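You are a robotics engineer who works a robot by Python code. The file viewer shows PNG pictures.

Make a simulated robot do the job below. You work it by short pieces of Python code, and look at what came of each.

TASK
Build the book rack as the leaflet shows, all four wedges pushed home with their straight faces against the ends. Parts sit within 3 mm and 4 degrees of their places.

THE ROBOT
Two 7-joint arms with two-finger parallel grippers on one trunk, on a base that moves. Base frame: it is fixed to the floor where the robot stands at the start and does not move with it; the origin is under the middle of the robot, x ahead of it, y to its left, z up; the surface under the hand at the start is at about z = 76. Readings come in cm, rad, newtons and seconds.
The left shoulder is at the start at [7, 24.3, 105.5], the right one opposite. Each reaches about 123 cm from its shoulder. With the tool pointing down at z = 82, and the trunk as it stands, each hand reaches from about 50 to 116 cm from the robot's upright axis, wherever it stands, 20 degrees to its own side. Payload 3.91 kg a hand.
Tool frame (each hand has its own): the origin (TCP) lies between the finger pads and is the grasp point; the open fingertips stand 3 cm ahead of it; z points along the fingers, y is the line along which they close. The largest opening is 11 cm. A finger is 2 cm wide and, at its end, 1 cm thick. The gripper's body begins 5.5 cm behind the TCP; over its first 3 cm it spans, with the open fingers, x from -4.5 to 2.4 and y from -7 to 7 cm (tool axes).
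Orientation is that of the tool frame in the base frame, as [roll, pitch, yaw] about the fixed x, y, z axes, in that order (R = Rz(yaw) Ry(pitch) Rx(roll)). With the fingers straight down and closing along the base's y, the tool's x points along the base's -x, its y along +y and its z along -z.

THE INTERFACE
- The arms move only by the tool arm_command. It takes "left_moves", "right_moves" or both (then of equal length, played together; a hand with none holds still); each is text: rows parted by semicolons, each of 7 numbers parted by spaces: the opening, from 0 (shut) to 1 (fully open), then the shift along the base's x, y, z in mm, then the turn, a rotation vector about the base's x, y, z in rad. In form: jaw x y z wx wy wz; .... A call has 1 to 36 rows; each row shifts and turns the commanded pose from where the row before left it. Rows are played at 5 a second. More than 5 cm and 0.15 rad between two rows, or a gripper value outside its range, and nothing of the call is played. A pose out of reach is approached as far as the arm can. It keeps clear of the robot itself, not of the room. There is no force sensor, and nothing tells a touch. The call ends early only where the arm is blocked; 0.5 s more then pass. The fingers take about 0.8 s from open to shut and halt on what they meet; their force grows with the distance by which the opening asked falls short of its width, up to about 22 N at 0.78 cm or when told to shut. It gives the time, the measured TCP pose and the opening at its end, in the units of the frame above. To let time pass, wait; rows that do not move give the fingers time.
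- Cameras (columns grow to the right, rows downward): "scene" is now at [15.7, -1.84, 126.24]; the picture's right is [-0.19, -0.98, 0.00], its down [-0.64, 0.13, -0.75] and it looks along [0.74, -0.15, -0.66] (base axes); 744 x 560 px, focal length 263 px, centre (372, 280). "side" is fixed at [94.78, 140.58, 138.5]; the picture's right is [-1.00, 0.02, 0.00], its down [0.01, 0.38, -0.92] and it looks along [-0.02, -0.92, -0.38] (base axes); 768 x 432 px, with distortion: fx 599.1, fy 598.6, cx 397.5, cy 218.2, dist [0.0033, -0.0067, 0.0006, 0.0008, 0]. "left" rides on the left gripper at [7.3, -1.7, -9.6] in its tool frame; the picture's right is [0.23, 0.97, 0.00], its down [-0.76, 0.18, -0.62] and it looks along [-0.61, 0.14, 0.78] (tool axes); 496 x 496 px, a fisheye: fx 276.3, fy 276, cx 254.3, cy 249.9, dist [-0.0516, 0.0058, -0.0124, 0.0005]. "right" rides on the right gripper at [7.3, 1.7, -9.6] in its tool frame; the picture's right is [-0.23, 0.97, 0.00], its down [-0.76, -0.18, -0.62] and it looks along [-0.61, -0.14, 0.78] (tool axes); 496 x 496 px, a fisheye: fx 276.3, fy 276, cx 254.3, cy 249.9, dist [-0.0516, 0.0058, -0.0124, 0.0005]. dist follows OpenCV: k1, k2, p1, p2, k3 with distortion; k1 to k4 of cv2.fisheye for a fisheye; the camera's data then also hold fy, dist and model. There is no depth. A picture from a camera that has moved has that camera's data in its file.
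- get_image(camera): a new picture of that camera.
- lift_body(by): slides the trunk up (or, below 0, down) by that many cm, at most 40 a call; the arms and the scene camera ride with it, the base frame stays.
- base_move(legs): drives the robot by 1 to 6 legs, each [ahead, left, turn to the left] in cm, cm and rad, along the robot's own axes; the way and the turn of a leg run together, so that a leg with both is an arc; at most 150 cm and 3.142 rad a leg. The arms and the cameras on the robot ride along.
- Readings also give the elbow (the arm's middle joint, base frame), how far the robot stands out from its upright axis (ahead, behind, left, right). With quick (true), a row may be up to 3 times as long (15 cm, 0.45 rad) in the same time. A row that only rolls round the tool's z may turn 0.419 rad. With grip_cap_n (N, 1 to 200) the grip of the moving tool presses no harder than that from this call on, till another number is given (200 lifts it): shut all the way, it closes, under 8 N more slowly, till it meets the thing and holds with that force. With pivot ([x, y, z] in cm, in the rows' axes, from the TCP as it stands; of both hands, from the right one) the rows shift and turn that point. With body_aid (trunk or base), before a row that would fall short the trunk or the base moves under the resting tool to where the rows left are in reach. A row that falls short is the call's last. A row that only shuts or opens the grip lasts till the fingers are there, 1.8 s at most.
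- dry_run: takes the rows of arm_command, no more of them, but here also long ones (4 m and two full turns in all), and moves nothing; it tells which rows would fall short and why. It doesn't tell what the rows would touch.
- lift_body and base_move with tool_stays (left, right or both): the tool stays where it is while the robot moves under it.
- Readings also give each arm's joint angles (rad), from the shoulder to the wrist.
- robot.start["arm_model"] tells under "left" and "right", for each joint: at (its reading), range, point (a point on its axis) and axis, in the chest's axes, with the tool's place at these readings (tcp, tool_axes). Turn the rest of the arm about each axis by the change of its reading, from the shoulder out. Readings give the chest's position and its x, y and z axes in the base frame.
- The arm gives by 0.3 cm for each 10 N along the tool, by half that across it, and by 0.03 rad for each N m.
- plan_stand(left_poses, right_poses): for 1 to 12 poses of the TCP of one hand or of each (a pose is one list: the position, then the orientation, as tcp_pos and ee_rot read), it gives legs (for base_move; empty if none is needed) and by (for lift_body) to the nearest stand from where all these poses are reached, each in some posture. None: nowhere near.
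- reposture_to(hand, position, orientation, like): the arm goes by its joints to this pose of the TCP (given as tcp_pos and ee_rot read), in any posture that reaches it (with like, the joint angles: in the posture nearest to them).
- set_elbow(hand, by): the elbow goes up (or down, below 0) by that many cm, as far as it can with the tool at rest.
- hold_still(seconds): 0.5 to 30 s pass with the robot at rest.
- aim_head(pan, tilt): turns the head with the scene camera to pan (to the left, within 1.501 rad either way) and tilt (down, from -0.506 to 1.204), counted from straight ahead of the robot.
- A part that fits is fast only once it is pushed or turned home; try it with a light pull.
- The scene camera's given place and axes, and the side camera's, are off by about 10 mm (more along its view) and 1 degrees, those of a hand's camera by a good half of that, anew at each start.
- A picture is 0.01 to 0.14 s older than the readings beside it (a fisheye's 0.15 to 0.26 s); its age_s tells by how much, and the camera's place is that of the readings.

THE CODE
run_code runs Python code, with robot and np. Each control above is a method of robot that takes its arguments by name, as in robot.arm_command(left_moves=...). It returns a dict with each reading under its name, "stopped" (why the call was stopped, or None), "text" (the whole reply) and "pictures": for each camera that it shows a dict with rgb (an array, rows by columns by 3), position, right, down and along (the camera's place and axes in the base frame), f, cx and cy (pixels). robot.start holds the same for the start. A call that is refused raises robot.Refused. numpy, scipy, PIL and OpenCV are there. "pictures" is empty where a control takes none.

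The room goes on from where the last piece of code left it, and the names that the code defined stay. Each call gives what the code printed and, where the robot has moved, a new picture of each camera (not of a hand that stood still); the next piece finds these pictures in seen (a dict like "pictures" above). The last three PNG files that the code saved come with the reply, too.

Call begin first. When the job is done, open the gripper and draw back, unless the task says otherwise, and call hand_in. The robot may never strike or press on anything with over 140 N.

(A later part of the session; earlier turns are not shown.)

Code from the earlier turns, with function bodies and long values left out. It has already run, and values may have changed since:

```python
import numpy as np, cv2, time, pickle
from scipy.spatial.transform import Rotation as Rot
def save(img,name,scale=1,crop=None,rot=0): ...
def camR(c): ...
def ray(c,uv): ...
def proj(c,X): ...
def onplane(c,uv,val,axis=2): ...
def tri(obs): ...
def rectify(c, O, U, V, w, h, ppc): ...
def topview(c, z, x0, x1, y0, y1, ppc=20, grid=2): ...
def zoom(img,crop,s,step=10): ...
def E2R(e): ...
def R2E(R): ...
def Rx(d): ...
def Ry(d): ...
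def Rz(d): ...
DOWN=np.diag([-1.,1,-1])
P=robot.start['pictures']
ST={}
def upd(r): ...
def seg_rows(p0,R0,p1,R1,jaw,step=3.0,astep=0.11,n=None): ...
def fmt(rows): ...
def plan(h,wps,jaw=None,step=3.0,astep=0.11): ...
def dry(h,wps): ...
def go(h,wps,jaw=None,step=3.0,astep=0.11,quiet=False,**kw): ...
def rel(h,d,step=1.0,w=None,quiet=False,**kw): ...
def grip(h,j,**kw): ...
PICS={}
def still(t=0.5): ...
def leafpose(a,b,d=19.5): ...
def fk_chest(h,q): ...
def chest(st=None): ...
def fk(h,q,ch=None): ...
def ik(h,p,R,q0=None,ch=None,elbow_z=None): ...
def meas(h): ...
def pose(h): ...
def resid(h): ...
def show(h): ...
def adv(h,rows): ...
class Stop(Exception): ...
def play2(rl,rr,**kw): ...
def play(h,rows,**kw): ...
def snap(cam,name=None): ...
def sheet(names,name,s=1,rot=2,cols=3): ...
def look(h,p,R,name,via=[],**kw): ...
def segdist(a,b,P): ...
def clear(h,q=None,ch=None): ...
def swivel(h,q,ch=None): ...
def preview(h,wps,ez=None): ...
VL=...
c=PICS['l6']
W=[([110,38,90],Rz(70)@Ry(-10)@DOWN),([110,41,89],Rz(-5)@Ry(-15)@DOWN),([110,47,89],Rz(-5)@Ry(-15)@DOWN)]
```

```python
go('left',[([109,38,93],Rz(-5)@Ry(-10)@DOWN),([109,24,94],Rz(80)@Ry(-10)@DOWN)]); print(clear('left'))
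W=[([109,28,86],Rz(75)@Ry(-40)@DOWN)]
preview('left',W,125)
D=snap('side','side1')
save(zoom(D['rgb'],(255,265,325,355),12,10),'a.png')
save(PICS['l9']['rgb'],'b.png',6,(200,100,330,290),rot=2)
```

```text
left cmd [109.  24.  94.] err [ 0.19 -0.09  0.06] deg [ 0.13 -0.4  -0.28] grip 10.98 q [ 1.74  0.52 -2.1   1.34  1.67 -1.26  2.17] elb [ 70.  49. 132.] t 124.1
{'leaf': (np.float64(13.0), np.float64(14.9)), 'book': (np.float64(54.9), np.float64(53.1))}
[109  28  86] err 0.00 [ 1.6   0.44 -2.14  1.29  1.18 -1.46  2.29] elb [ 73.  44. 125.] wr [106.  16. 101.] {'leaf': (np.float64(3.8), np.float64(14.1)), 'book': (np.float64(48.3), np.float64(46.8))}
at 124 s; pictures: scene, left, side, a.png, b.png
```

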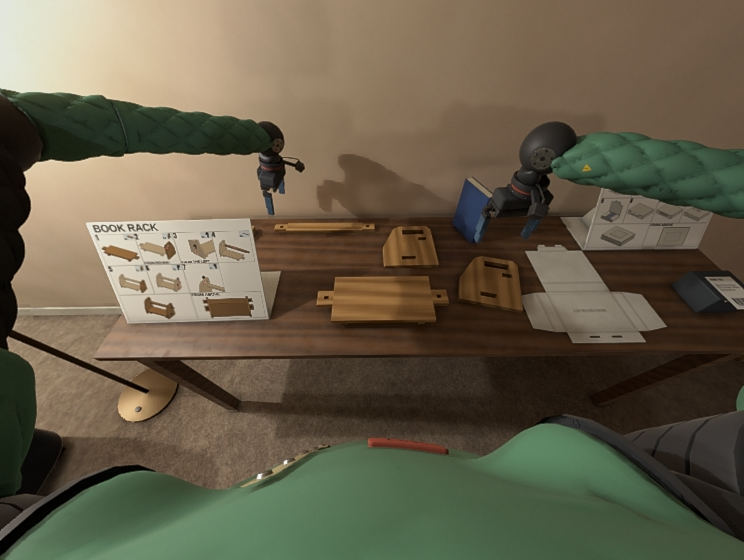

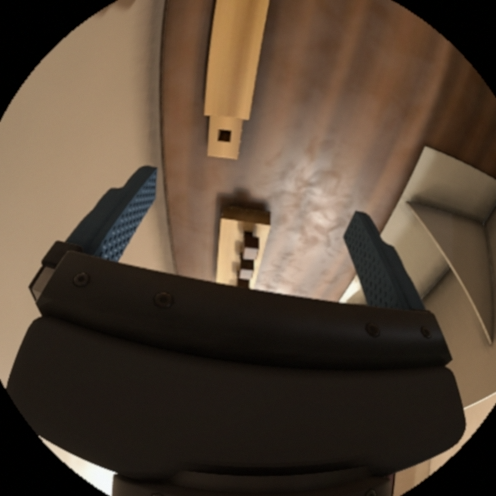

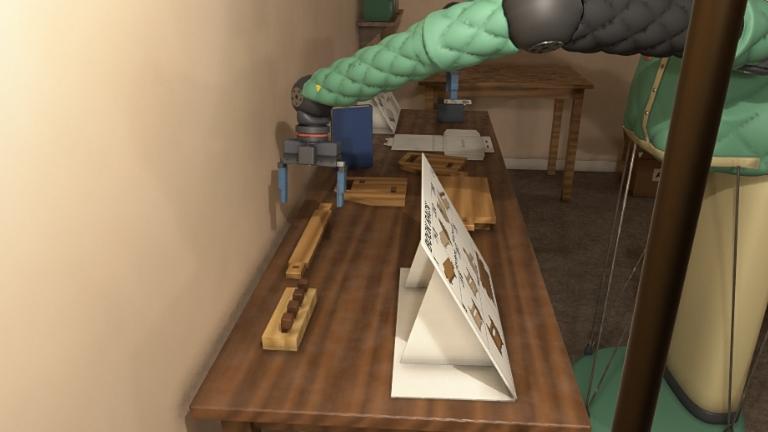

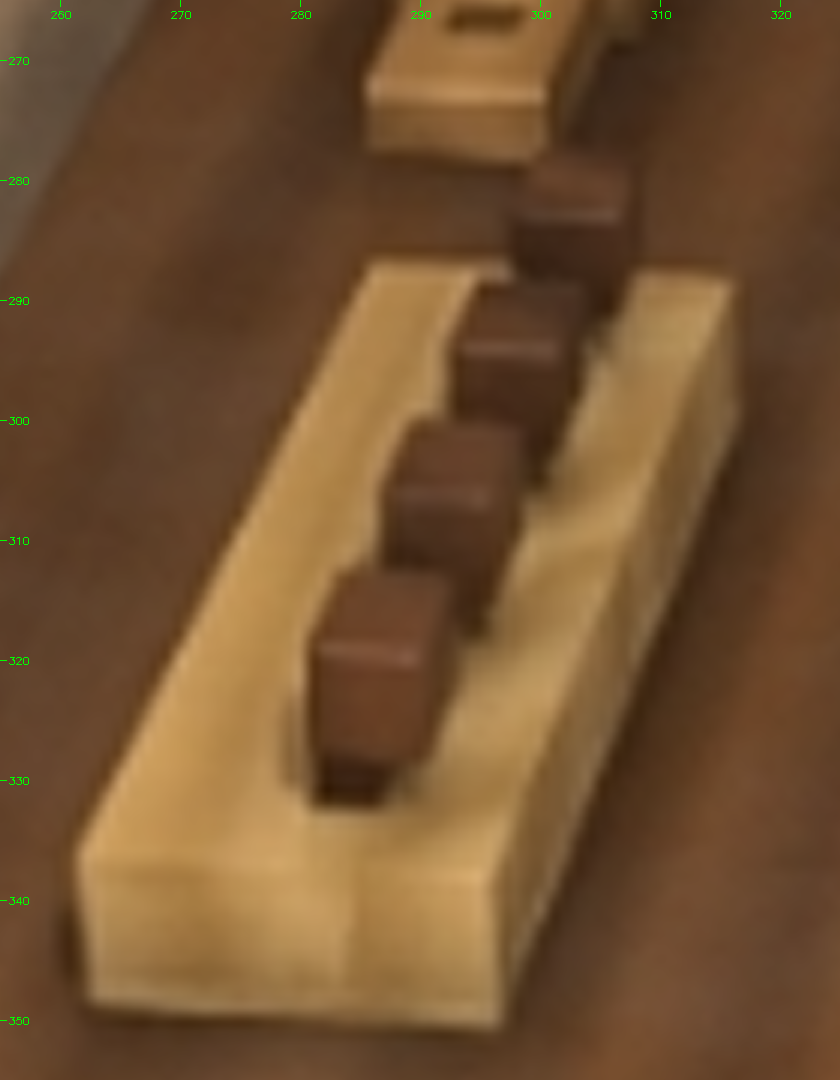

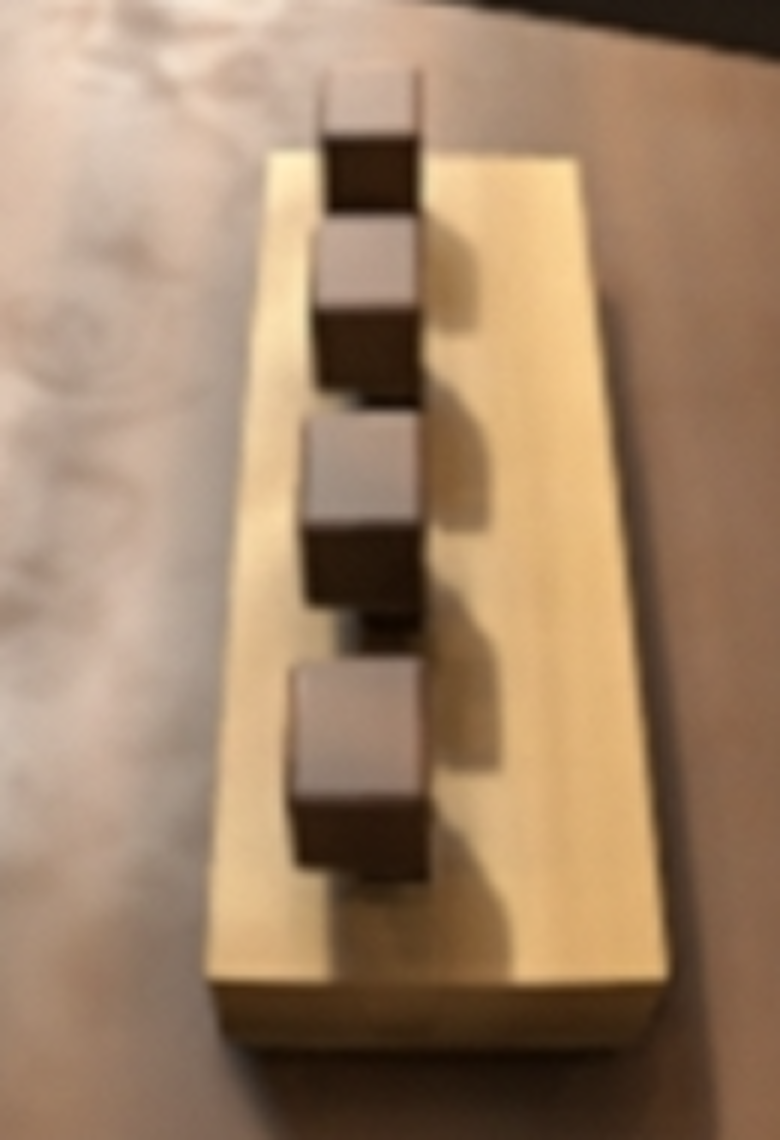

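```python
go('left',[([102,8,98],Rz(40)@DOWN),([84,2,100],DOWN)]); print(clear('left'))
save(topview(PICS['r5'],77.6,82,110,-35,-7,36,2),'a.png')
save(np.vstack([topview(PICS['l0'],80.5,62,86,-30,16,24,2),topview(PICS['r8'],80.5,62,86,-30,16,24,2)]),'b.png')
save(np.vstack([topview(PICS['l7'],77.6,102,120,-14,32,24,2),topview(PICS['l10'],82,102,120,20,66,24,2)]),'c.png')
```

```text
left cmd [ 84.   2. 100.] err [ 0.1  -0.16 -0.26] deg [ 0.09 -0.23 -0.09] grip 10.98 q [ 1.81  0.51 -1.96  1.94  1.66 -1.24  1.37] elb [ 70.  48. 135.] t 127.8
{'leaf': (np.float64(18.1), np.float64(15.4)), 'book': (np.float64(41.4), np.float64(35.0))}
at 128 s; pictures: scene, left, side, a.png, b.png, c.png
```

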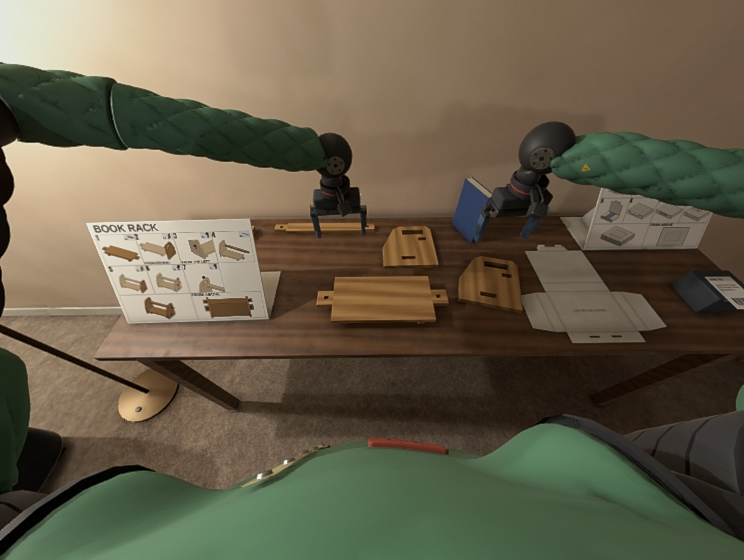

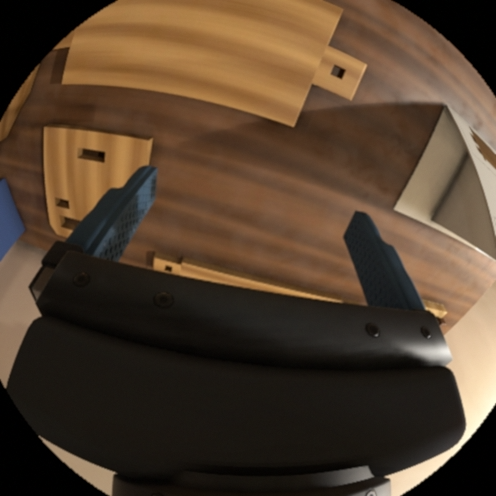

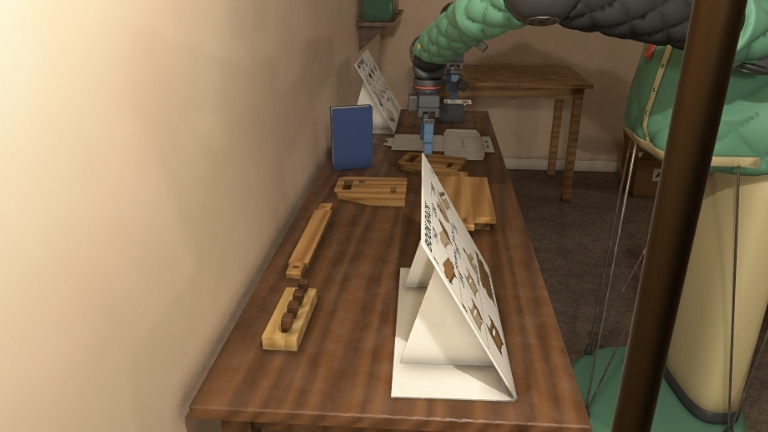

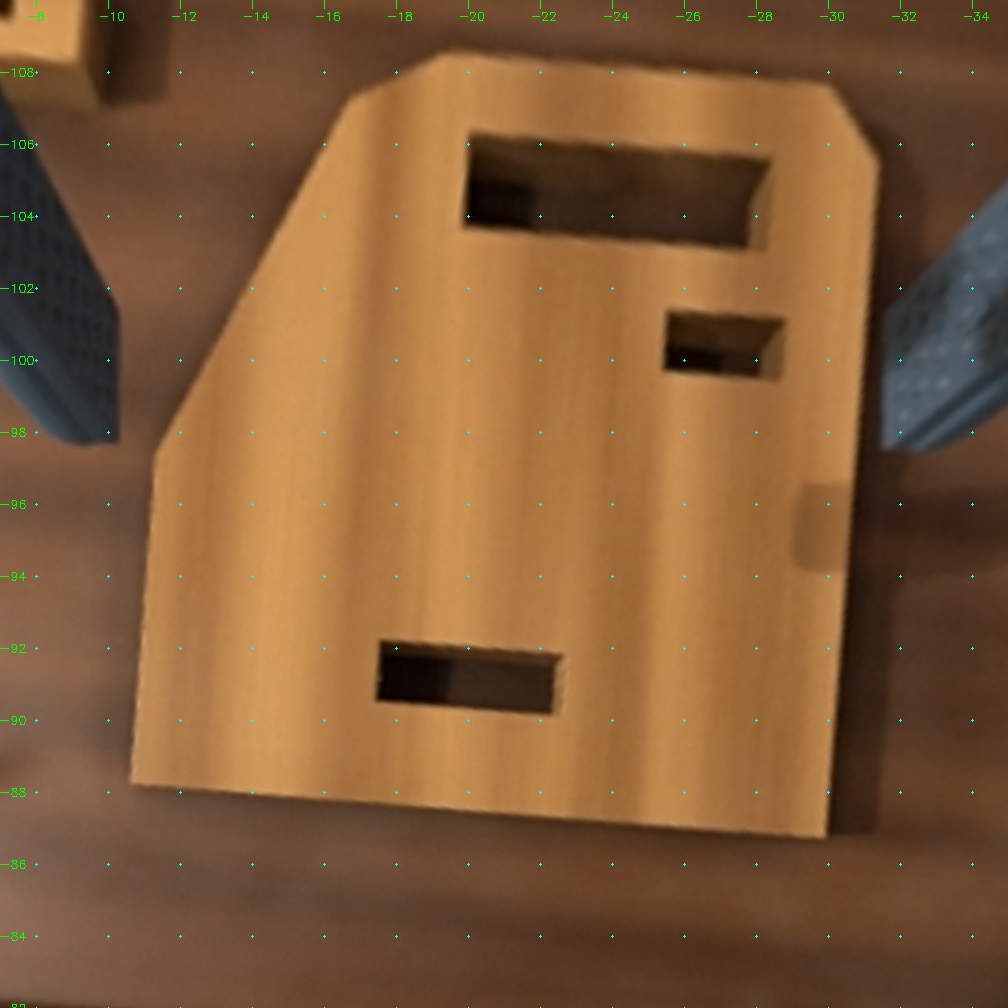

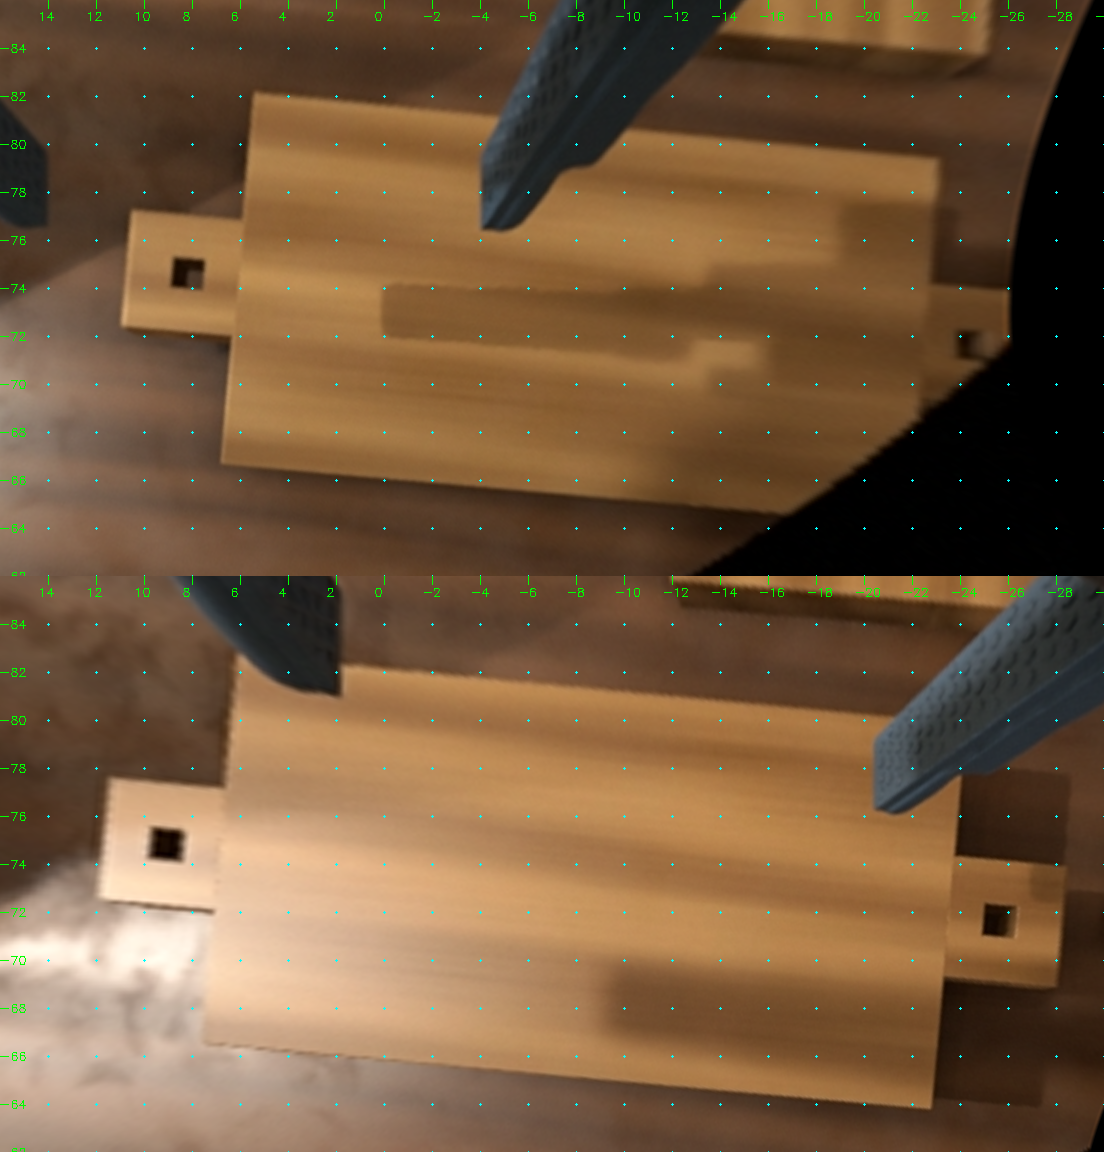

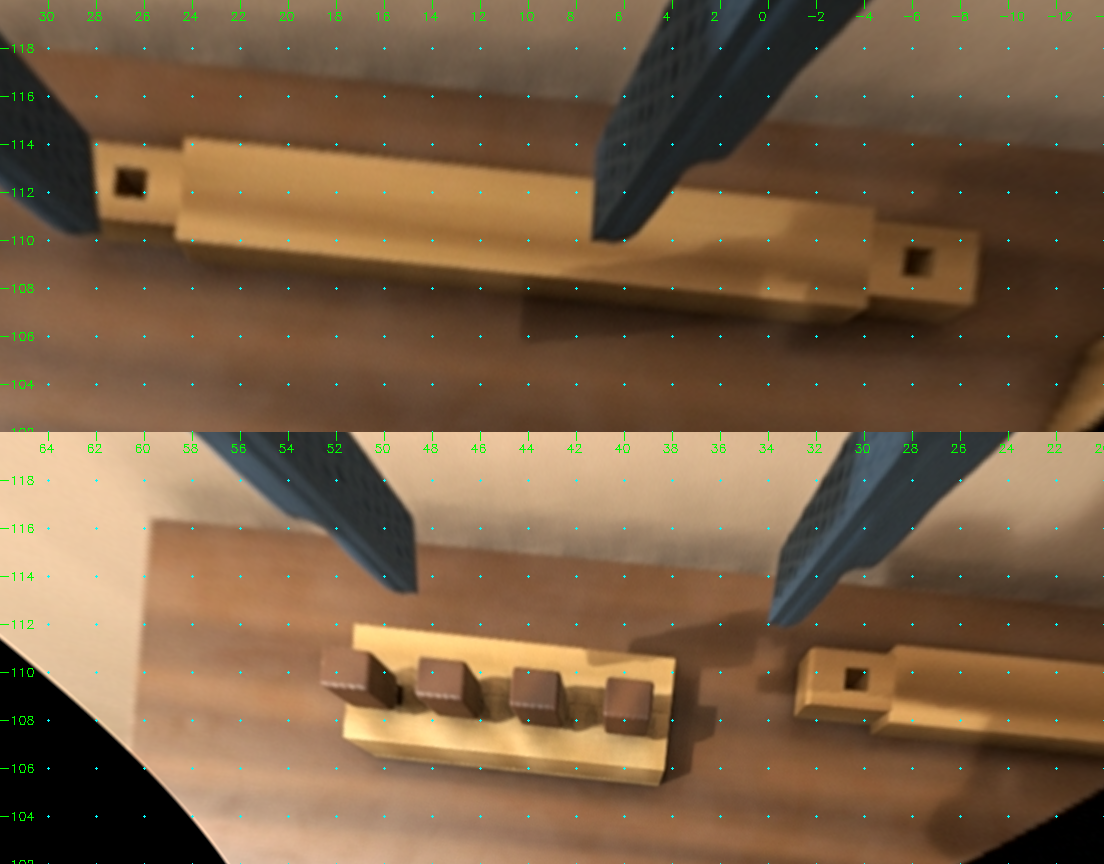

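```python
HE0={}
for h,pre,n in(('right','r',9),('left','l',12)):
    cs=[PICS[pre+str(i)] for i in range(n)]
    t=np.mean([c['Rt'].T@(c['position']-c['tcp']) for c in cs],0)
    Rm=Rot.from_matrix([c['Rt'].T@camR(c) for c in cs]).mean().as_matrix()
    print(h,t,Rm.T.ravel())
    s=1 if h=='left' else -1
    HE0[h]=(t,Rm)
    for c in cs:
        p,R=c['CMD'][h]; Rc=camR(c)@Rm.T; pc=c['position']-Rc@t
        print(c['name'],'cam-cmd',(pc-p).round(2),np.degrees(Rot.from_matrix(Rc@R.T).as_rotvec()).round(2),' tcp-cmd',(c['tcp']-p).round(2),np.degrees(Rot.from_matrix(c['Rt']@R.T).as_rotvec()).round(2))
```

```text
right [ 7.27   1.706 -9.491] [-0.227  0.974 -0.    -0.762 -0.178 -0.623 -0.607 -0.141  0.782]
r0 cam-cmd [-0.13  0.13  0.23] [-0.02  0.16  0.21]  tcp-cmd [-0.15  0.08  0.17] [0.03 0.12 0.15]
r1 cam-cmd [-0.    0.05 -0.02] [-0.06  0.1   0.04]  tcp-cmd [-0.01 -0.05 -0.  ] [-0.09  0.07 -0.02]
r2 cam-cmd [-0.06 -0.01 -0.1 ] [-0.    0.29  0.3 ]  tcp-cmd [-0.05  0.06 -0.05] [-0.06  0.26  0.35]
r3 cam-cmd [-0.17  0.26  0.07] [-0.04  0.22  0.23]  tcp-cmd [-0.22  0.13  0.26] [-0.11  0.19  0.23]
r4 cam-cmd [-0.22 -0.05 -0.09] [-0.21  0.03 -0.01]  tcp-cmd [-0.27  0.03 -0.01] [-0.25 -0.01 -0.05]
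r5 cam-cmd [-0.17  0.04  0.05] [-0.05 -0.11  0.07]  tcp-cmd [-0.2   0.14 -0.14] [-0.03  0.    0.15]
r6 cam-cmd [0.01 0.07 0.09] [-0.13  0.13  0.15]  tcp-cmd [-0.06 -0.12 -0.06] [0.06 0.09 0.07]
r7 cam-cmd [-0.03 -0.09 -0.02] [ 0.03 -0.12  0.13]  tcp-cmd [-0.1   0.02 -0.06] [-0.02 -0.14  0.14]
r8 cam-cmd [-0.15 -0.07  0.08] [ 0.01 -0.27  0.13]  tcp-cmd [-0.19 -0.08  0.19] [-0.04 -0.34  0.21]
left [ 7.176 -1.694 -9.582] [ 0.227  0.974 -0.    -0.761  0.178 -0.623 -0.607  0.142  0.782]
l0 cam-cmd [ 0.09 -0.08  0.01] [-0.06  0.02 -0.01]  tcp-cmd [-0.04  0.09 -0.13] [-0.09  0.06  0.03]
l1 cam-cmd [ 0.05 -0.15  0.02] [0.22 0.03 0.02]  tcp-cmd [-0.07 -0.11  0.02] [ 0.17 -0.03  0.05]
l2 cam-cmd [ 0.07  0.01 -0.12] [-0.04  0.16  0.15]  tcp-cmd [ 0.06 -0.06 -0.11] [-0.1   0.02  0.11]
l3 cam-cmd [-0.01 -0.03  0.1 ] [-0.26  0.12 -0.17]  tcp-cmd [-0.05 -0.11  0.11] [-0.29  0.25 -0.1 ]
l4 cam-cmd [-0.05 -0.05 -0.12] [ 0.07 -0.16  0.3 ]  tcp-cmd [-0.09 -0.11 -0.02] [ 0.04 -0.29  0.26]
l5 cam-cmd [ 0.17 -0.09  0.12] [-0.3   0.14 -0.04]  tcp-cmd [ 0.16 -0.07  0.21] [-0.26  0.11 -0.09]
l6 cam-cmd [ 0.04  0.12 -0.18] [ 0.14  0.07 -0.28]  tcp-cmd [ 0.05  0.01 -0.08] [ 0.32  0.03 -0.15]
l7 cam-cmd [0.05 0.12 0.01] [ 0.14  0.07 -0.28]  tcp-cmd [0.01 0.04 0.04] [ 0.2   0.03 -0.17]
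l8 cam-cmd [ 0.01 -0.11 -0.01] [ 0.09  0.04 -0.21]  tcp-cmd [-0.05 -0.14  0.  ] [-0.04 -0.14 -0.1 ]
l9 cam-cmd [ 0.09 -0.15  0.16] [ 0.04 -0.19 -0.09]  tcp-cmd [-0.04  0.04  0.05] [ 0.1  -0.13 -0.14]
l10 cam-cmd [0.09 0.01 0.13] [-0.4   0.08  0.19]  tcp-cmd [ 0.16 -0.02  0.11] [-0.41  0.14 -0.01]
l11 cam-cmd [ 0.19 -0.11  0.01] [-0.4   0.06  0.08]  tcp-cmd [ 0.23 -0.23  0.  ] [-0.41  0.14 -0.02]
at 128 s; pictures: none, as the robot has not moved
```

```python
lib6=r'''
from scipy.ndimage import map_coordinates, gaussian_filter
from scipy.sparse import lil_matrix
def rv(w): return Rot.from_rotvec(w).as_matrix()
# ---------- part models: list of prisms (axis, outline (convex, 2D), lo, hi, holes) ; rack axes x depth, y length, z up
def rect(a0,a1,b0,b1): return np.array([[a0,b0],[a1,b0],[a1,b1],[a0,b1]],float)
def to3(ax,P,w):
    w=np.full(len(P),w,float)
    return {2:np.c_[P[:,0],P[:,1],w],1:np.c_[P[:,0],w,P[:,1]],0:np.c_[w,P[:,0],P[:,1]]}[ax]
def m_end(D):
    W=D['eW']/2; H=D['eH']
    o=np.array([[-W,0],[W,0],[W,H-D['ec1']],[W-D['ec2'],H],[D['eu1'],H],[D['eu2'],H-D['ec3']],[-W,D['ehf']]])
    hs=[rect(D['mu']-D['mw']/2,D['mu']+D['mw']/2,D['mv']-D['mh']/2,D['mv']+D['mh']/2),
        rect(D['nu']-D['nw']/2,D['nu']+D['nw']/2,D['nv']-D['nh']/2,D['nv']+D['nh']/2),
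        rect(D['hu']-D['hw']/2,D['hu']+D['hw']/2,D['hv0'],D['hv1'])]
    return [(1,o,-D['et']/2,D['et']/2,hs)]
def tenoned(L,W,TL,TW,z0,z1,z0t,z1t,D):
    out=[(2,rect(-W/2,W/2,-L/2,L/2),z0,z1,[])]
    a=L/2+D['k0']; b=L/2+D['k1']; k=D['kw']/2
    out.append((2,rect(-TW/2,TW/2,L/2,L/2+TL),z0t,z1t,[rect(-k,k,a,b)]))
    out.append((2,rect(-TW/2,TW/2,-L/2-TL,-L/2),z0t,z1t,[rect(-k,k,-b,-a)]))
    return out
def m_shelf(D):
    out=tenoned(D['sL'],D['sW'],D['sTL'],D['sTW'],D['sz0'],D['sz1'],D['sz0'],D['sz1'],D)
    for s in(1,-1): out.append((2,rect(-D['fW']/2,D['fW']/2,s*D['fy']-D['ft']/2,s*D['fy']+D['ft']/2),0,D['sz0'],[]))
    return out
def m_rail(D): return tenoned(D['sL'],D['rW'],D['rTL'],D['rTW'],-D['rt']/2,D['rt']/2,-D['rt']/2,D['rt']/2,D)
def m_holder(D): return [(2,rect(-D['oW']/2,D['oW']/2,-D['oL']/2,D['oL']/2),0,D['oH'],[])]
def m_wedge(D):  # origin: top of head on the straight face; straight face looks to +x; y across
    return [(2,rect(-D['wx'],0,-D['wy']/2,D['wy']/2),-D['wz'],0,[]),
            (1,np.array([[-D['b1'],-D['wz']-D['bl']],[0,-D['wz']-D['bl']],[0,-D['wz']],[-D['b0'],-D['wz']]]),-D['by']/2,D['by']/2,[])]
MODELS={'end':m_end,'shelf':m_shelf,'rail':m_rail,'holder':m_holder,'wedge':m_wedge}
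def edges(pr):
    E=[]
    for ax,o,lo,hi,hs in pr:
        for P in [o]+hs:
            A=to3(ax,P,lo); B=to3(ax,P,hi)
            E+=[np.stack([A,np.roll(A,-1,0)],1),np.stack([B,np.roll(B,-1,0)],1),np.stack([A,B],1)]
    return np.concatenate(E)
def inpoly(P,Q,eps):
    ok=np.ones(len(Q),bool)
    for a,b in zip(P,np.roll(P,-1,0)):
        d=b-a; d=d/np.linalg.norm(d); ok&=(d[0]*(Q[:,1]-a[1])-d[1]*(Q[:,0]-a[0]))>eps
    return ok
def inside(pr,X,eps=0.004):
    res=np.zeros(len(X),bool)
    for ax,o,lo,hi,hs in pr:
        ii=[i for i in range(3) if i!=ax]; mn=o.min(0)-abs(eps); mx=o.max(0)+abs(eps)
        k=np.nonzero((X[:,ax]>lo+eps)&(X[:,ax]<hi-eps)&(X[:,ii[0]]>mn[0])&(X[:,ii[0]]<mx[0])&(X[:,ii[1]]>mn[1])&(X[:,ii[1]]<mx[1]))[0]
        if not len(k): continue
        Q=X[k][:,ii]; ok=inpoly(o,Q,eps)
        for hh in hs: ok&=~inpoly(hh,Q,-eps)
        res[k[ok]]=True
    return res
def m_grip(w,m=0.15):
    pr=[(2,rect(-4.6,2.6,-7.2,7.2),-16,-5.4,[]),(2,rect(-5,5,-5,5),-25,-14,[])]
    for s in(1,-1):
        a,b=sorted([s*(w/2-m*0.5),s*(w/2+1.05+m)]); pr.append((2,rect(-1-m,1+m,a,b),-5.5,3+m,[]))
        a,b=sorted([s*(w/2-m*0.5),s*(w/2+1.7+m)]); pr.append((2,rect(-1.1-m,1.1+m,a,b),-5.5,0.3,[]))
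    return pr
def toolpose(c,h=None):
    h=h or c['cam']; p,R=c['CMD'][h]; st=c['ST']; pt=np.array(st[h+'_tcp_pos']); Rt=E2R(st[h+'_ee_rot'])
    if c['cam']==h:
        t,Rm=HE0[h]; Rc=camR(c)@Rm.T; Rr=Rot.from_matrix([Rc,Rt]).mean().as_matrix(); pc=c['position']-Rr@t
        pm=(pc+pt)/2
    else: Rr=Rt; pm=pt
    if np.linalg.norm(pm-p)<0.4: pm=0.8*pm+0.2*p
    return pm,Rr
def feat(c):
    if 'F' not in c:
        im=(c['rgb'].astype(np.float32)/255)
        c['F']=[gaussian_filter(im[...,i],0.5) for i in range(3)]
        c['valid']=cv2.erode((cv2.blur(c['rgb'].max(2),(5,5))>3).astype(np.uint8),np.ones((9,9),np.uint8))
    return c['F']
TS=np.concatenate([np.arange(0.04,2.4,0.08),np.arange(2.4,12,0.2),np.arange(12,40,0.4)])
class Fit:
    # objs: name -> dict(model, p, R, free=6 sigmas or 0, frame=None|'left'|'right', pics=None|[names])
    def __init__(s,pics,objs,D,HE,freeD=(),freeHE=(),sp=0.06,sr=0.06,ztab=None):
        s.pics=[PICS[n] for n in pics]; s.objs=objs; s.D0=dict(D); s.HE0=HE; s.freeD=list(freeD); s.freeHE=list(freeHE)
        s.idx={}; sig=[]
        def add(k,sg):
            sg=np.array(sg,float); m=np.nonzero(sg>0)[0]; s.idx[k]=(np.arange(len(sig),len(sig)+len(m)),m,len(sg)); sig.extend(sg[m])
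        add('D',[0.5]*len(s.freeD)); add('z',[ztab or 0])
        for h in('left','right','side','scene'):
            k=(1 if h in('left','right') else 2)*(h in s.freeHE); add(('HE',h),[0.6*k]*3+[0.012*k]*3)
        for n,o in objs.items(): add(('o',n),o.get('free',[0]*6))
        s.tp={}
        for c in s.pics:
            for h in('left','right'):
                s.tp[c['name'],h]=toolpose(c,h)
            if c['cam'] in('left','right'): add(('c',c['name']),[sp]*3+[np.radians(sr)]*3)
            else: add(('c',c['name']),[0.1]*3+[0.002]*3)
            for h in('left','right'):
                k=(h!=c['cam'] and any(o.get('frame')==h for o in objs.values()))
                add(('t',c['name'],h),[0.08*k]*3+[0.0012*k]*3)
        s.sig=np.array(sig); s.x=np.zeros(len(sig))
    def g(s,k,x):
        i,m,n=s.idx[k]; v=np.zeros(n); v[m]=x[i]; return v
    def dims(s,x):
        D=dict(s.D0)
        for k,v in zip(s.freeD,s.g('D',x)): D[k]+=v
        return D
    def he(s,h,x):
        v=s.g(('HE',h),x); t,R=s.HE0[h]; return t+v[:3],rv(v[3:])@R
    def tool(s,c,h,x):
        p,R=s.tp[c['name'],h]; v=s.g(('c',c['name']) if h==c['cam'] else ('t',c['name'],h),x); return p+v[:3],rv(v[3:])@R
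    def cam(s,c,x):
        h=c['cam']; d={k:c[k] for k in('f','fy','cx','cy','dist','model','rgb') if k in c}
        if h in('left','right'):
            p,R=s.tool(c,h,x); t,Rm=s.he(h,x); pos=p+R@t; Rc=R@Rm
        else:
            t,Rm=s.he(h,x); v=s.g(('c',c['name']),x)
            if h=='side': pos=t+v[:3]*0; Rc=Rm
            else: R0=camR(c); pos=c['position']+R0@t+v[:3]; Rc=rv(v[3:])@R0@Rm
        d.update(position=pos,right=Rc[:,0],down=Rc[:,1],along=Rc[:,2]); return d
    def opose(s,n,x,c=None):
        o=s.objs[n]; v=s.g(('o',n),x); fr=o.get('frame')
        if o.get('local'): p=o['p']+o['R']@v[:3]; R=o['R']@rv(v[3:])
        else: p=o['p']+v[:3]; R=rv(v[3:])@o['R']
        if fr is None:
            p=p+[0,0,s.g('z',x)[0]+(s.dims(x)[o['half']]-s.D0[o['half']])/2*1 if 'half' in o else s.g('z',x)[0]]
        elif fr in s.objs:
            pp,RR=s.opose(fr,x,c); p=pp+RR@p; R=RR@R
        elif c is not None:
            pp,RR=s.tool(c,fr,x); p=pp+RR@p; R=RR@R
        return p,R
    def active(s,c): return [n for n,o in s.objs.items() if o.get('pics') is None or c['name'] in o['pics']]
    def samples(s,c,step=5.0,occ=True):
        x=s.x; D=s.dims(x); cam=s.cam(c,x); feat(c); out=[]
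        sol=[(MODELS[s.objs[n]['model']](D),*s.opose(n,x,c)) for n in s.active(c)]
        grips=[(m_grip(c['ST'][h+'_grip_width']),*s.tool(c,h,x)) for h in('left','right')]
        Hh,Ww=c['rgb'].shape[:2]
        for n,(pr,p,R) in zip(s.active(c),sol):
            if s.objs[n].get('hide'): continue
            E=edges(pr)@R.T+p; ei=[]; tt=[]
            for i,(a,b) in enumerate(E):
                q=proj(cam,a+(b-a)*np.linspace(0,1,5)[:,None]); L=np.linalg.norm(np.diff(q,axis=0),axis=1).sum()
                if not 5<L<3000: continue
                m=min(60,max(1,int((L-4)/step))); mg=2.0/L
                t=mg+(1-2*mg)*(np.arange(m)+0.5)/m; ei+=[i]*m; tt+=list(t)
            if not ei: continue
            ei=np.array(ei); tt=np.array(tt); dirs=E[ei,1]-E[ei,0]; X=E[ei,0]+dirs*tt[:,None]; dirs/=np.linalg.norm(dirs,axis=1,keepdims=True)
            uv=proj(cam,X); V=cam['position']-X; dist=np.linalg.norm(V,axis=1); V/=dist[:,None]
            ok=(uv[:,0]>5)&(uv[:,0]<Ww-6)&(uv[:,1]>5)&(uv[:,1]<Hh-6)&(-V@cam['along']>0.45)
            k=np.nonzero(ok)[0]; ok[k]=c['valid'][uv[k,1].astype(int),uv[k,0].astype(int)]>0
            k=np.nonzero(ok)[0]
            if not len(k): continue
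            # real edges only: the solid fills 1/4 or 3/4 (or so) round the edge
            a1=np.cross(dirs[k],[0.37,0.51,0.77]); a1/=np.linalg.norm(a1,axis=1,keepdims=True); a2=np.cross(dirs[k],a1)
            an=np.arange(24)*np.pi/12+0.05; ring=X[k][:,None]+0.03*(np.cos(an)[None,:,None]*a1[:,None]+np.sin(an)[None,:,None]*a2[:,None])
            cnt=inside(pr,(ring.reshape(-1,3)-p)@R,-1e-4).reshape(len(k),-1).sum(1); k=k[((cnt<12)|(cnt>13))&(cnt<23)]
            if occ and len(k):
                Y=X[k][:,None]+np.minimum(TS[None,:],dist[k,None]-1.5)[...,None]*V[k][:,None]; Y=Y.reshape(-1,3); bad=np.zeros(len(Y),bool)
                for pr2,p2,R2 in sol+grips: bad|=inside(pr2,(Y-p2)@R2)
                k=k[~bad.reshape(len(k),-1).any(1)]
            if not len(k): continue
            tg=proj(cam,X[k]+dirs[k]*0.01)-uv[k]; tg/=np.linalg.norm(tg,axis=1,keepdims=True)
            out.append(dict(n=n,ei=ei[k],t=tt[k],uv=uv[k],tg=tg,X=X[k]))
        return out
    def measure(s,rng,thr=0.012):
        s.M=[]
        for c in s.pics:
            F=feat(c); S=s.samples(c); ms=[]
            if S: alluv=np.concatenate([o['uv'] for o in S]); alltg=np.concatenate([o['tg'] for o in S])
            for o in S:
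                uv,tg=o['uv'],o['tg']; nr=np.c_[-tg[:,1],tg[:,0]]; d=np.arange(-rng-1,rng+1.01,0.25); al=np.array([-1.5,0,1.5])
                Q=uv[:,None,None]+d[None,:,None,None]*nr[:,None,None]+al[None,None,:,None]*tg[:,None,None]
                pf=np.stack([map_coordinates(f,[Q[...,1],Q[...,0]],order=1,mode='nearest').mean(2) for f in F],-1)
                G=np.zeros(pf.shape[:2]); G[:,2:-2]=np.linalg.norm(pf[:,4:]-pf[:,:-4],axis=2)
                G=gaussian_filter(G,(0,1.0))
                pk=np.zeros_like(G,bool); pk[:,4:-4]=(G[:,4:-4]>=G[:,3:-5])&(G[:,4:-4]>G[:,5:-3])
                sc=G*pk*np.exp(-0.5*(d/(rng*0.6))**2); j=np.clip(sc.argmax(1),1,len(d)-2); i=np.arange(len(j))
                g0,g1,g2=G[i,j-1],G[i,j],G[i,j+1]; off=d[j]+0.25*np.clip(0.5*(g0-g2)/np.minimum(g0-2*g1+g2,-1e-9),-1,1)
                ok=(sc.max(1)>0)&(g1>thr)
                # drop points that have a parallel model edge very near
                dd=alluv[None]-uv[:,None]; dn=np.abs((dd*nr[:,None]).sum(2)); dt=np.abs((dd*tg[:,None]).sum(2)); par=np.abs(tg@alltg.T)>0.85
                near=(par&(dt<4)&(dn>0.4)&(dn<2.6)).any(1)
                w=np.clip(g1/0.06,0.15,1)*np.where(near,0.25,1)*s.objs[o['n']].get('w',1)
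                if ok.any(): ms.append(dict(n=o['n'],ei=o['ei'][ok],t=o['t'][ok],q=(uv+off[:,None]*nr)[ok],nr=nr[ok],w=w[ok]))
            s.M.append(ms)
    def res1(s,k,x,EE=None):
        c=s.pics[k]; cam=s.cam(c,x); D=s.dims(x); r=[np.zeros(0)]
        for m in s.M[k]:
            p,R=s.opose(m['n'],x,c); md=s.objs[m['n']]['model']
            E=(EE[md] if EE else edges(MODELS[md](D)))[m['ei']]; X=(E[:,0]+(E[:,1]-E[:,0])*m['t'][:,None])@R.T+p
            r.append(((proj(cam,X)-m['q'])*m['nr']).sum(1))
        return np.concatenate(r)
    def EE(s,x):
        D=s.dims(x); return {m:edges(MODELS[m](D)) for m in set(o['model'] for o in s.objs.values())}
    def solve(s,cs,iters=3,spx=0.8):
        n=len(s.x); own={}
        for k,c in enumerate(s.pics):
            for key in[('c',c['name']),('t',c['name'],'left'),('t',c['name'],'right')]:
                for i in s.idx[key][0]: own[i]=k
        nD=set(s.idx['D'][0]); K=range(len(s.pics))
        W=[np.concatenate([np.zeros(0)]+[m['w'] for m in ms]) for ms in s.M]
        E0=s.EE(s.x); r0=[s.res1(k,s.x,E0) for k in K]; J=[np.zeros((len(r),n)) for r in r0]
        for i in range(n):
            x=s.x.copy(); x[i]+=1e-4; E=s.EE(x) if i in nD else E0
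            for k in([own[i]] if i in own else K): J[k][:,i]=(s.res1(k,x,E)-r0[k])/1e-4
        J=np.concatenate(J); r0=np.concatenate(r0); W=np.concatenate(W); dx=np.zeros(n)
        for it in range(12):
            r=r0+J@dx; w=W**2/(1+(r/cs)**2)/spx**2
            A=J.T@(J*w[:,None])+np.diag(1/s.sig**2); dx=-np.linalg.solve(A,J.T@(w*r0)+s.x/s.sig**2)
        s.x=s.x+dx; s.cov=np.linalg.inv(A); r=r0+J@dx
        return len(r),np.median(np.abs(r)) if len(r) else 0
    def run(s,sched=((8,3),(5,1.5),(3,0.7),(2,0.4),(2,0.4)),verbose=True):
        for rng,cs in sched:
            s.measure(rng); o=s.solve(cs)
        if verbose: print('fit: n=%d med=%.2f px'%o)
        return s
    def sd(s,k): return s.g(k,np.sqrt(np.diag(s.cov)))
    def draw(s,name,sc=2,crop=None,rot=0,pts=False):
        k=[c['name'] for c in s.pics].index(name); c=s.pics[k]; H,W=c['rgb'].shape[:2]; crop=crop or (0,0,W,H)
        im=zoom(c['rgb'],crop,sc,0)
        for o in s.samples(c,step=3):
            for u in o['uv']: cv2.circle(im,tuple(np.round((u-crop[:2])*sc*16).astype(int)),10,(0,255,255),-1,cv2.LINE_AA,4)
        return np.ascontiguousarray(np.rot90(im,rot))
def grid(ims,name,cols=3):
    ims=list(ims); H=max(i.shape[0] for i in ims); W=max(i.shape[1] for i in ims)
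    ims=[np.pad(i,((0,H-i.shape[0]),(0,W-i.shape[1]),(0,0))) for i in ims]
    while len(ims)%cols: ims.append(ims[0]*0)
    save(np.vstack([np.hstack(ims[i:i+cols]) for i in range(0,len(ims),cols)]),name)
FLAT=np.array([[0,0,1],[-1,0,0],[0,-1,0.]])
PL=[2,2,0,0,0,0.1]
'''
open('lib6.py','w').write(lib6); exec(lib6)
D=dict(eW=19.0,eH=20.4,et=1.6,ec1=1.9,ec2=1.5,eu1=-2.6,eu2=-4.9,ec3=1.5,ehf=9.0,mu=-0.45,mw=5.0,mv=3.5,mh=1.7,nu=5.9,nw=3.2,nv=13.0,nh=1.7,hu=2.6,hw=8.1,hv0=15.5,hv1=18.2,
 sL=29.6,sW=15.9,sTL=4.7,sTW=4.9,sz0=2.7,sz1=4.3,k0=1.45,k1=2.85,kw=1.3,fW=14,fy=11,ft=1.6,rW=4.3,rTL=4.7,rTW=3.1,rt=1.6,oW=6,oL=17,oH=2.5,wx=1.8,wy=2.2,wz=2.0,bl=3.5,b0=1.3,b1=0.8,by=1.1)
HE={'left':HE0['left'],'right':HE0['right'],'side':(P['side']['position'].copy(),camR(P['side'])),'scene':(np.zeros(3),np.eye(3))}
print(onplane(PICS['r0'],[(496-151,496-420),(496-368,496-435)],77.7))
pb=onplane(PICS['r0'],[(496-151,496-420),(496-368,496-435)],77.7); dv=pb[1]-pb[0]; ya=np.degrees(np.arctan2(dv[1],dv[0]))+90; print(ya)
objs={'e1':dict(model='end',p=np.array([87.5,-20.3,76.8]),R=Rz(-4.3)@FLAT,free=PL,half='et'),
 'e2':dict(model='end',p=np.array([*pb.mean(0)[:2],76.8]),R=Rz(ya)@FLAT,free=PL,half='et'),
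 'sh':dict(model='shelf',p=np.array([73.3,-8.2,76.]),R=Rz(-5.2),free=PL),
 'ra':dict(model='rail',p=np.array([110.9,10,76.8]),R=Rz(-5.5),free=PL,half='rt')}
names=['r%d'%i for i in range(9)]+['l%d'%i for i in range(12)]
f=Fit(names,objs,D,HE,freeHE=['left','right'],ztab=1)
grid([f.draw(n,1) for n in ['r0','r2','r4','r5','r8','l0','l3','l5','l7']],'a.png')
```

```text
[[ 72.321 -32.602  77.7  ]
 [ 65.88  -50.58   77.7  ]]
-19.709595366401956
at 128 s; pictures: a.png
```

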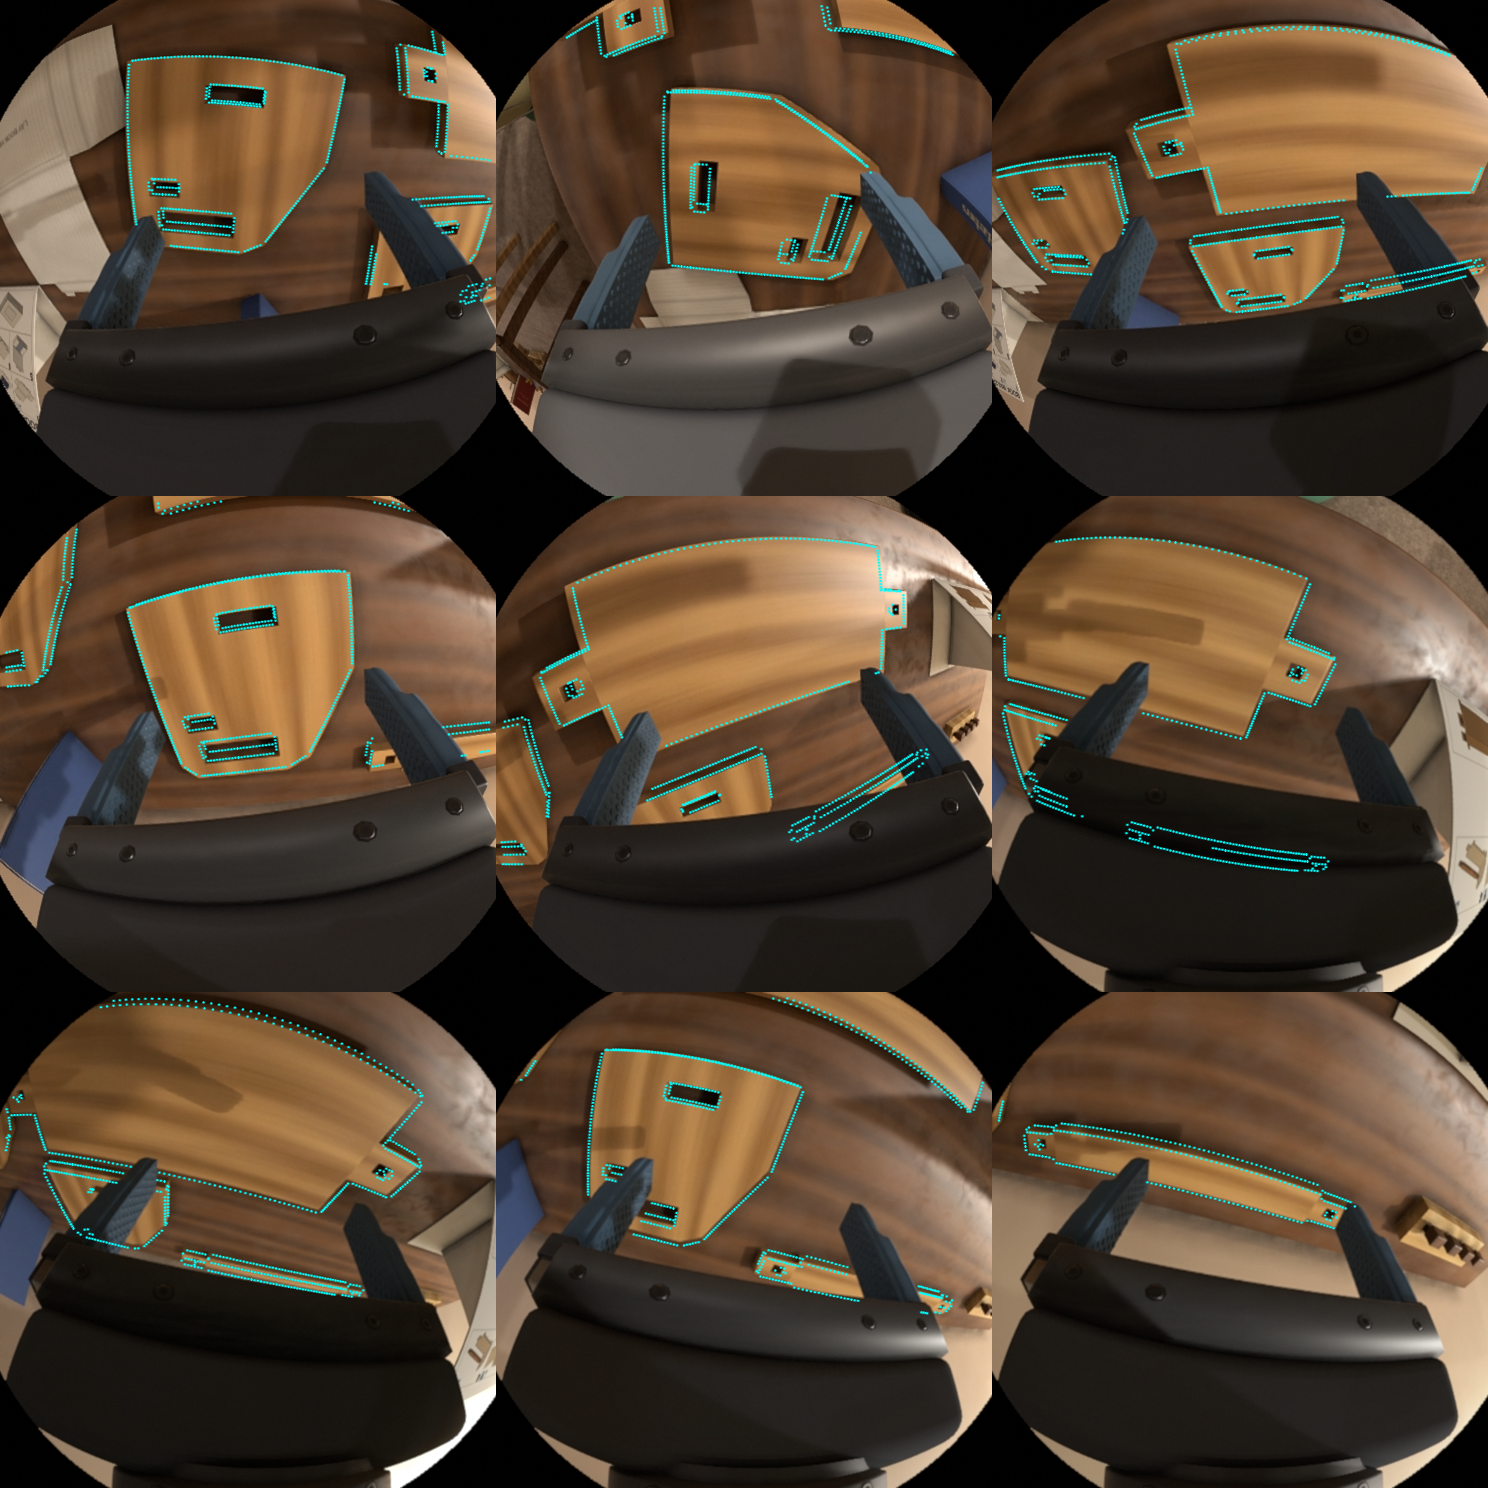

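```python
lib7=r'''
BM={'left':[(0,285),(35,238),(70,240),(160,260),(260,281),(350,296),(428,301),(496,350),(496,496),(0,496)],
    'right':[(0,360),(60,312),(140,319),(260,311),(370,291),(435,270),(475,256),(496,270),(496,496),(0,496)]}
def feat(c):
    if 'F' not in c:
        im=(c['rgb'].astype(np.float32)/255)
        c['F']=[gaussian_filter(im[...,i],0.5) for i in range(3)]
        v=np.ones(im.shape[:2],np.uint8)
        if c['cam'] in BM:
            yy,xx=np.mgrid[:496,:496]; v=(np.hypot(xx-c['cx'],yy-c['cy'])<268).astype(np.uint8)
            cv2.fillPoly(v,[np.array(BM[c['cam']],np.int32)],0)
        c['valid']=v
    return c['F']
'''
open('lib7.py','w').write(lib7); exec(lib7)
for c in PICS.values(): c.pop('F',None)
t0=time.time()
f=Fit(names,objs,D,HE,freeHE=['left','right'],ztab=1,freeD=['sL','sW','sz1','eW','eH','sTL','rTL']).run(((14,5),(10,3),(7,2),(5,1.5)))
def commit(f,HEtoo=True):
    global D
    o={n:f.opose(n,f.x) for n,v in f.objs.items() if v.get('frame') is None}
    for n,(p,R) in o.items(): f.objs[n]['p']=p; f.objs[n]['R']=R
    D=f.dims(f.x)
for h in('left','right'): print(h,f.g(('HE',h),f.x),f.sd(('HE',h)))
print({k:round(f.dims(f.x)[k],2) for k in f.freeD},f.g('z',f.x),time.time()-t0)
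grid([f.draw(n,1) for n in ['r0','r2','r4','r5','r8','l0','l3','l5','l7']],'a.png')
```

```text
fit: n=5662 med=0.28 px
left [-0.299  0.102 -0.503  0.012 -0.005 -0.001] [0.037 0.032 0.075 0.001 0.001 0.001]
right [-0.562 -0.213  0.449  0.006 -0.    -0.005] [0.03  0.029 0.074 0.001 0.001 0.001]
{'sL': np.float64(29.83), 'sW': np.float64(15.87), 'sz1': np.float64(4.35), 'eW': np.float64(18.84), 'eH': np.float64(20.24), 'sTL': np.float64(4.67), 'rTL': np.float64(4.78)} [0.113] 14.46921420097351
at 128 s; pictures: a.png
```

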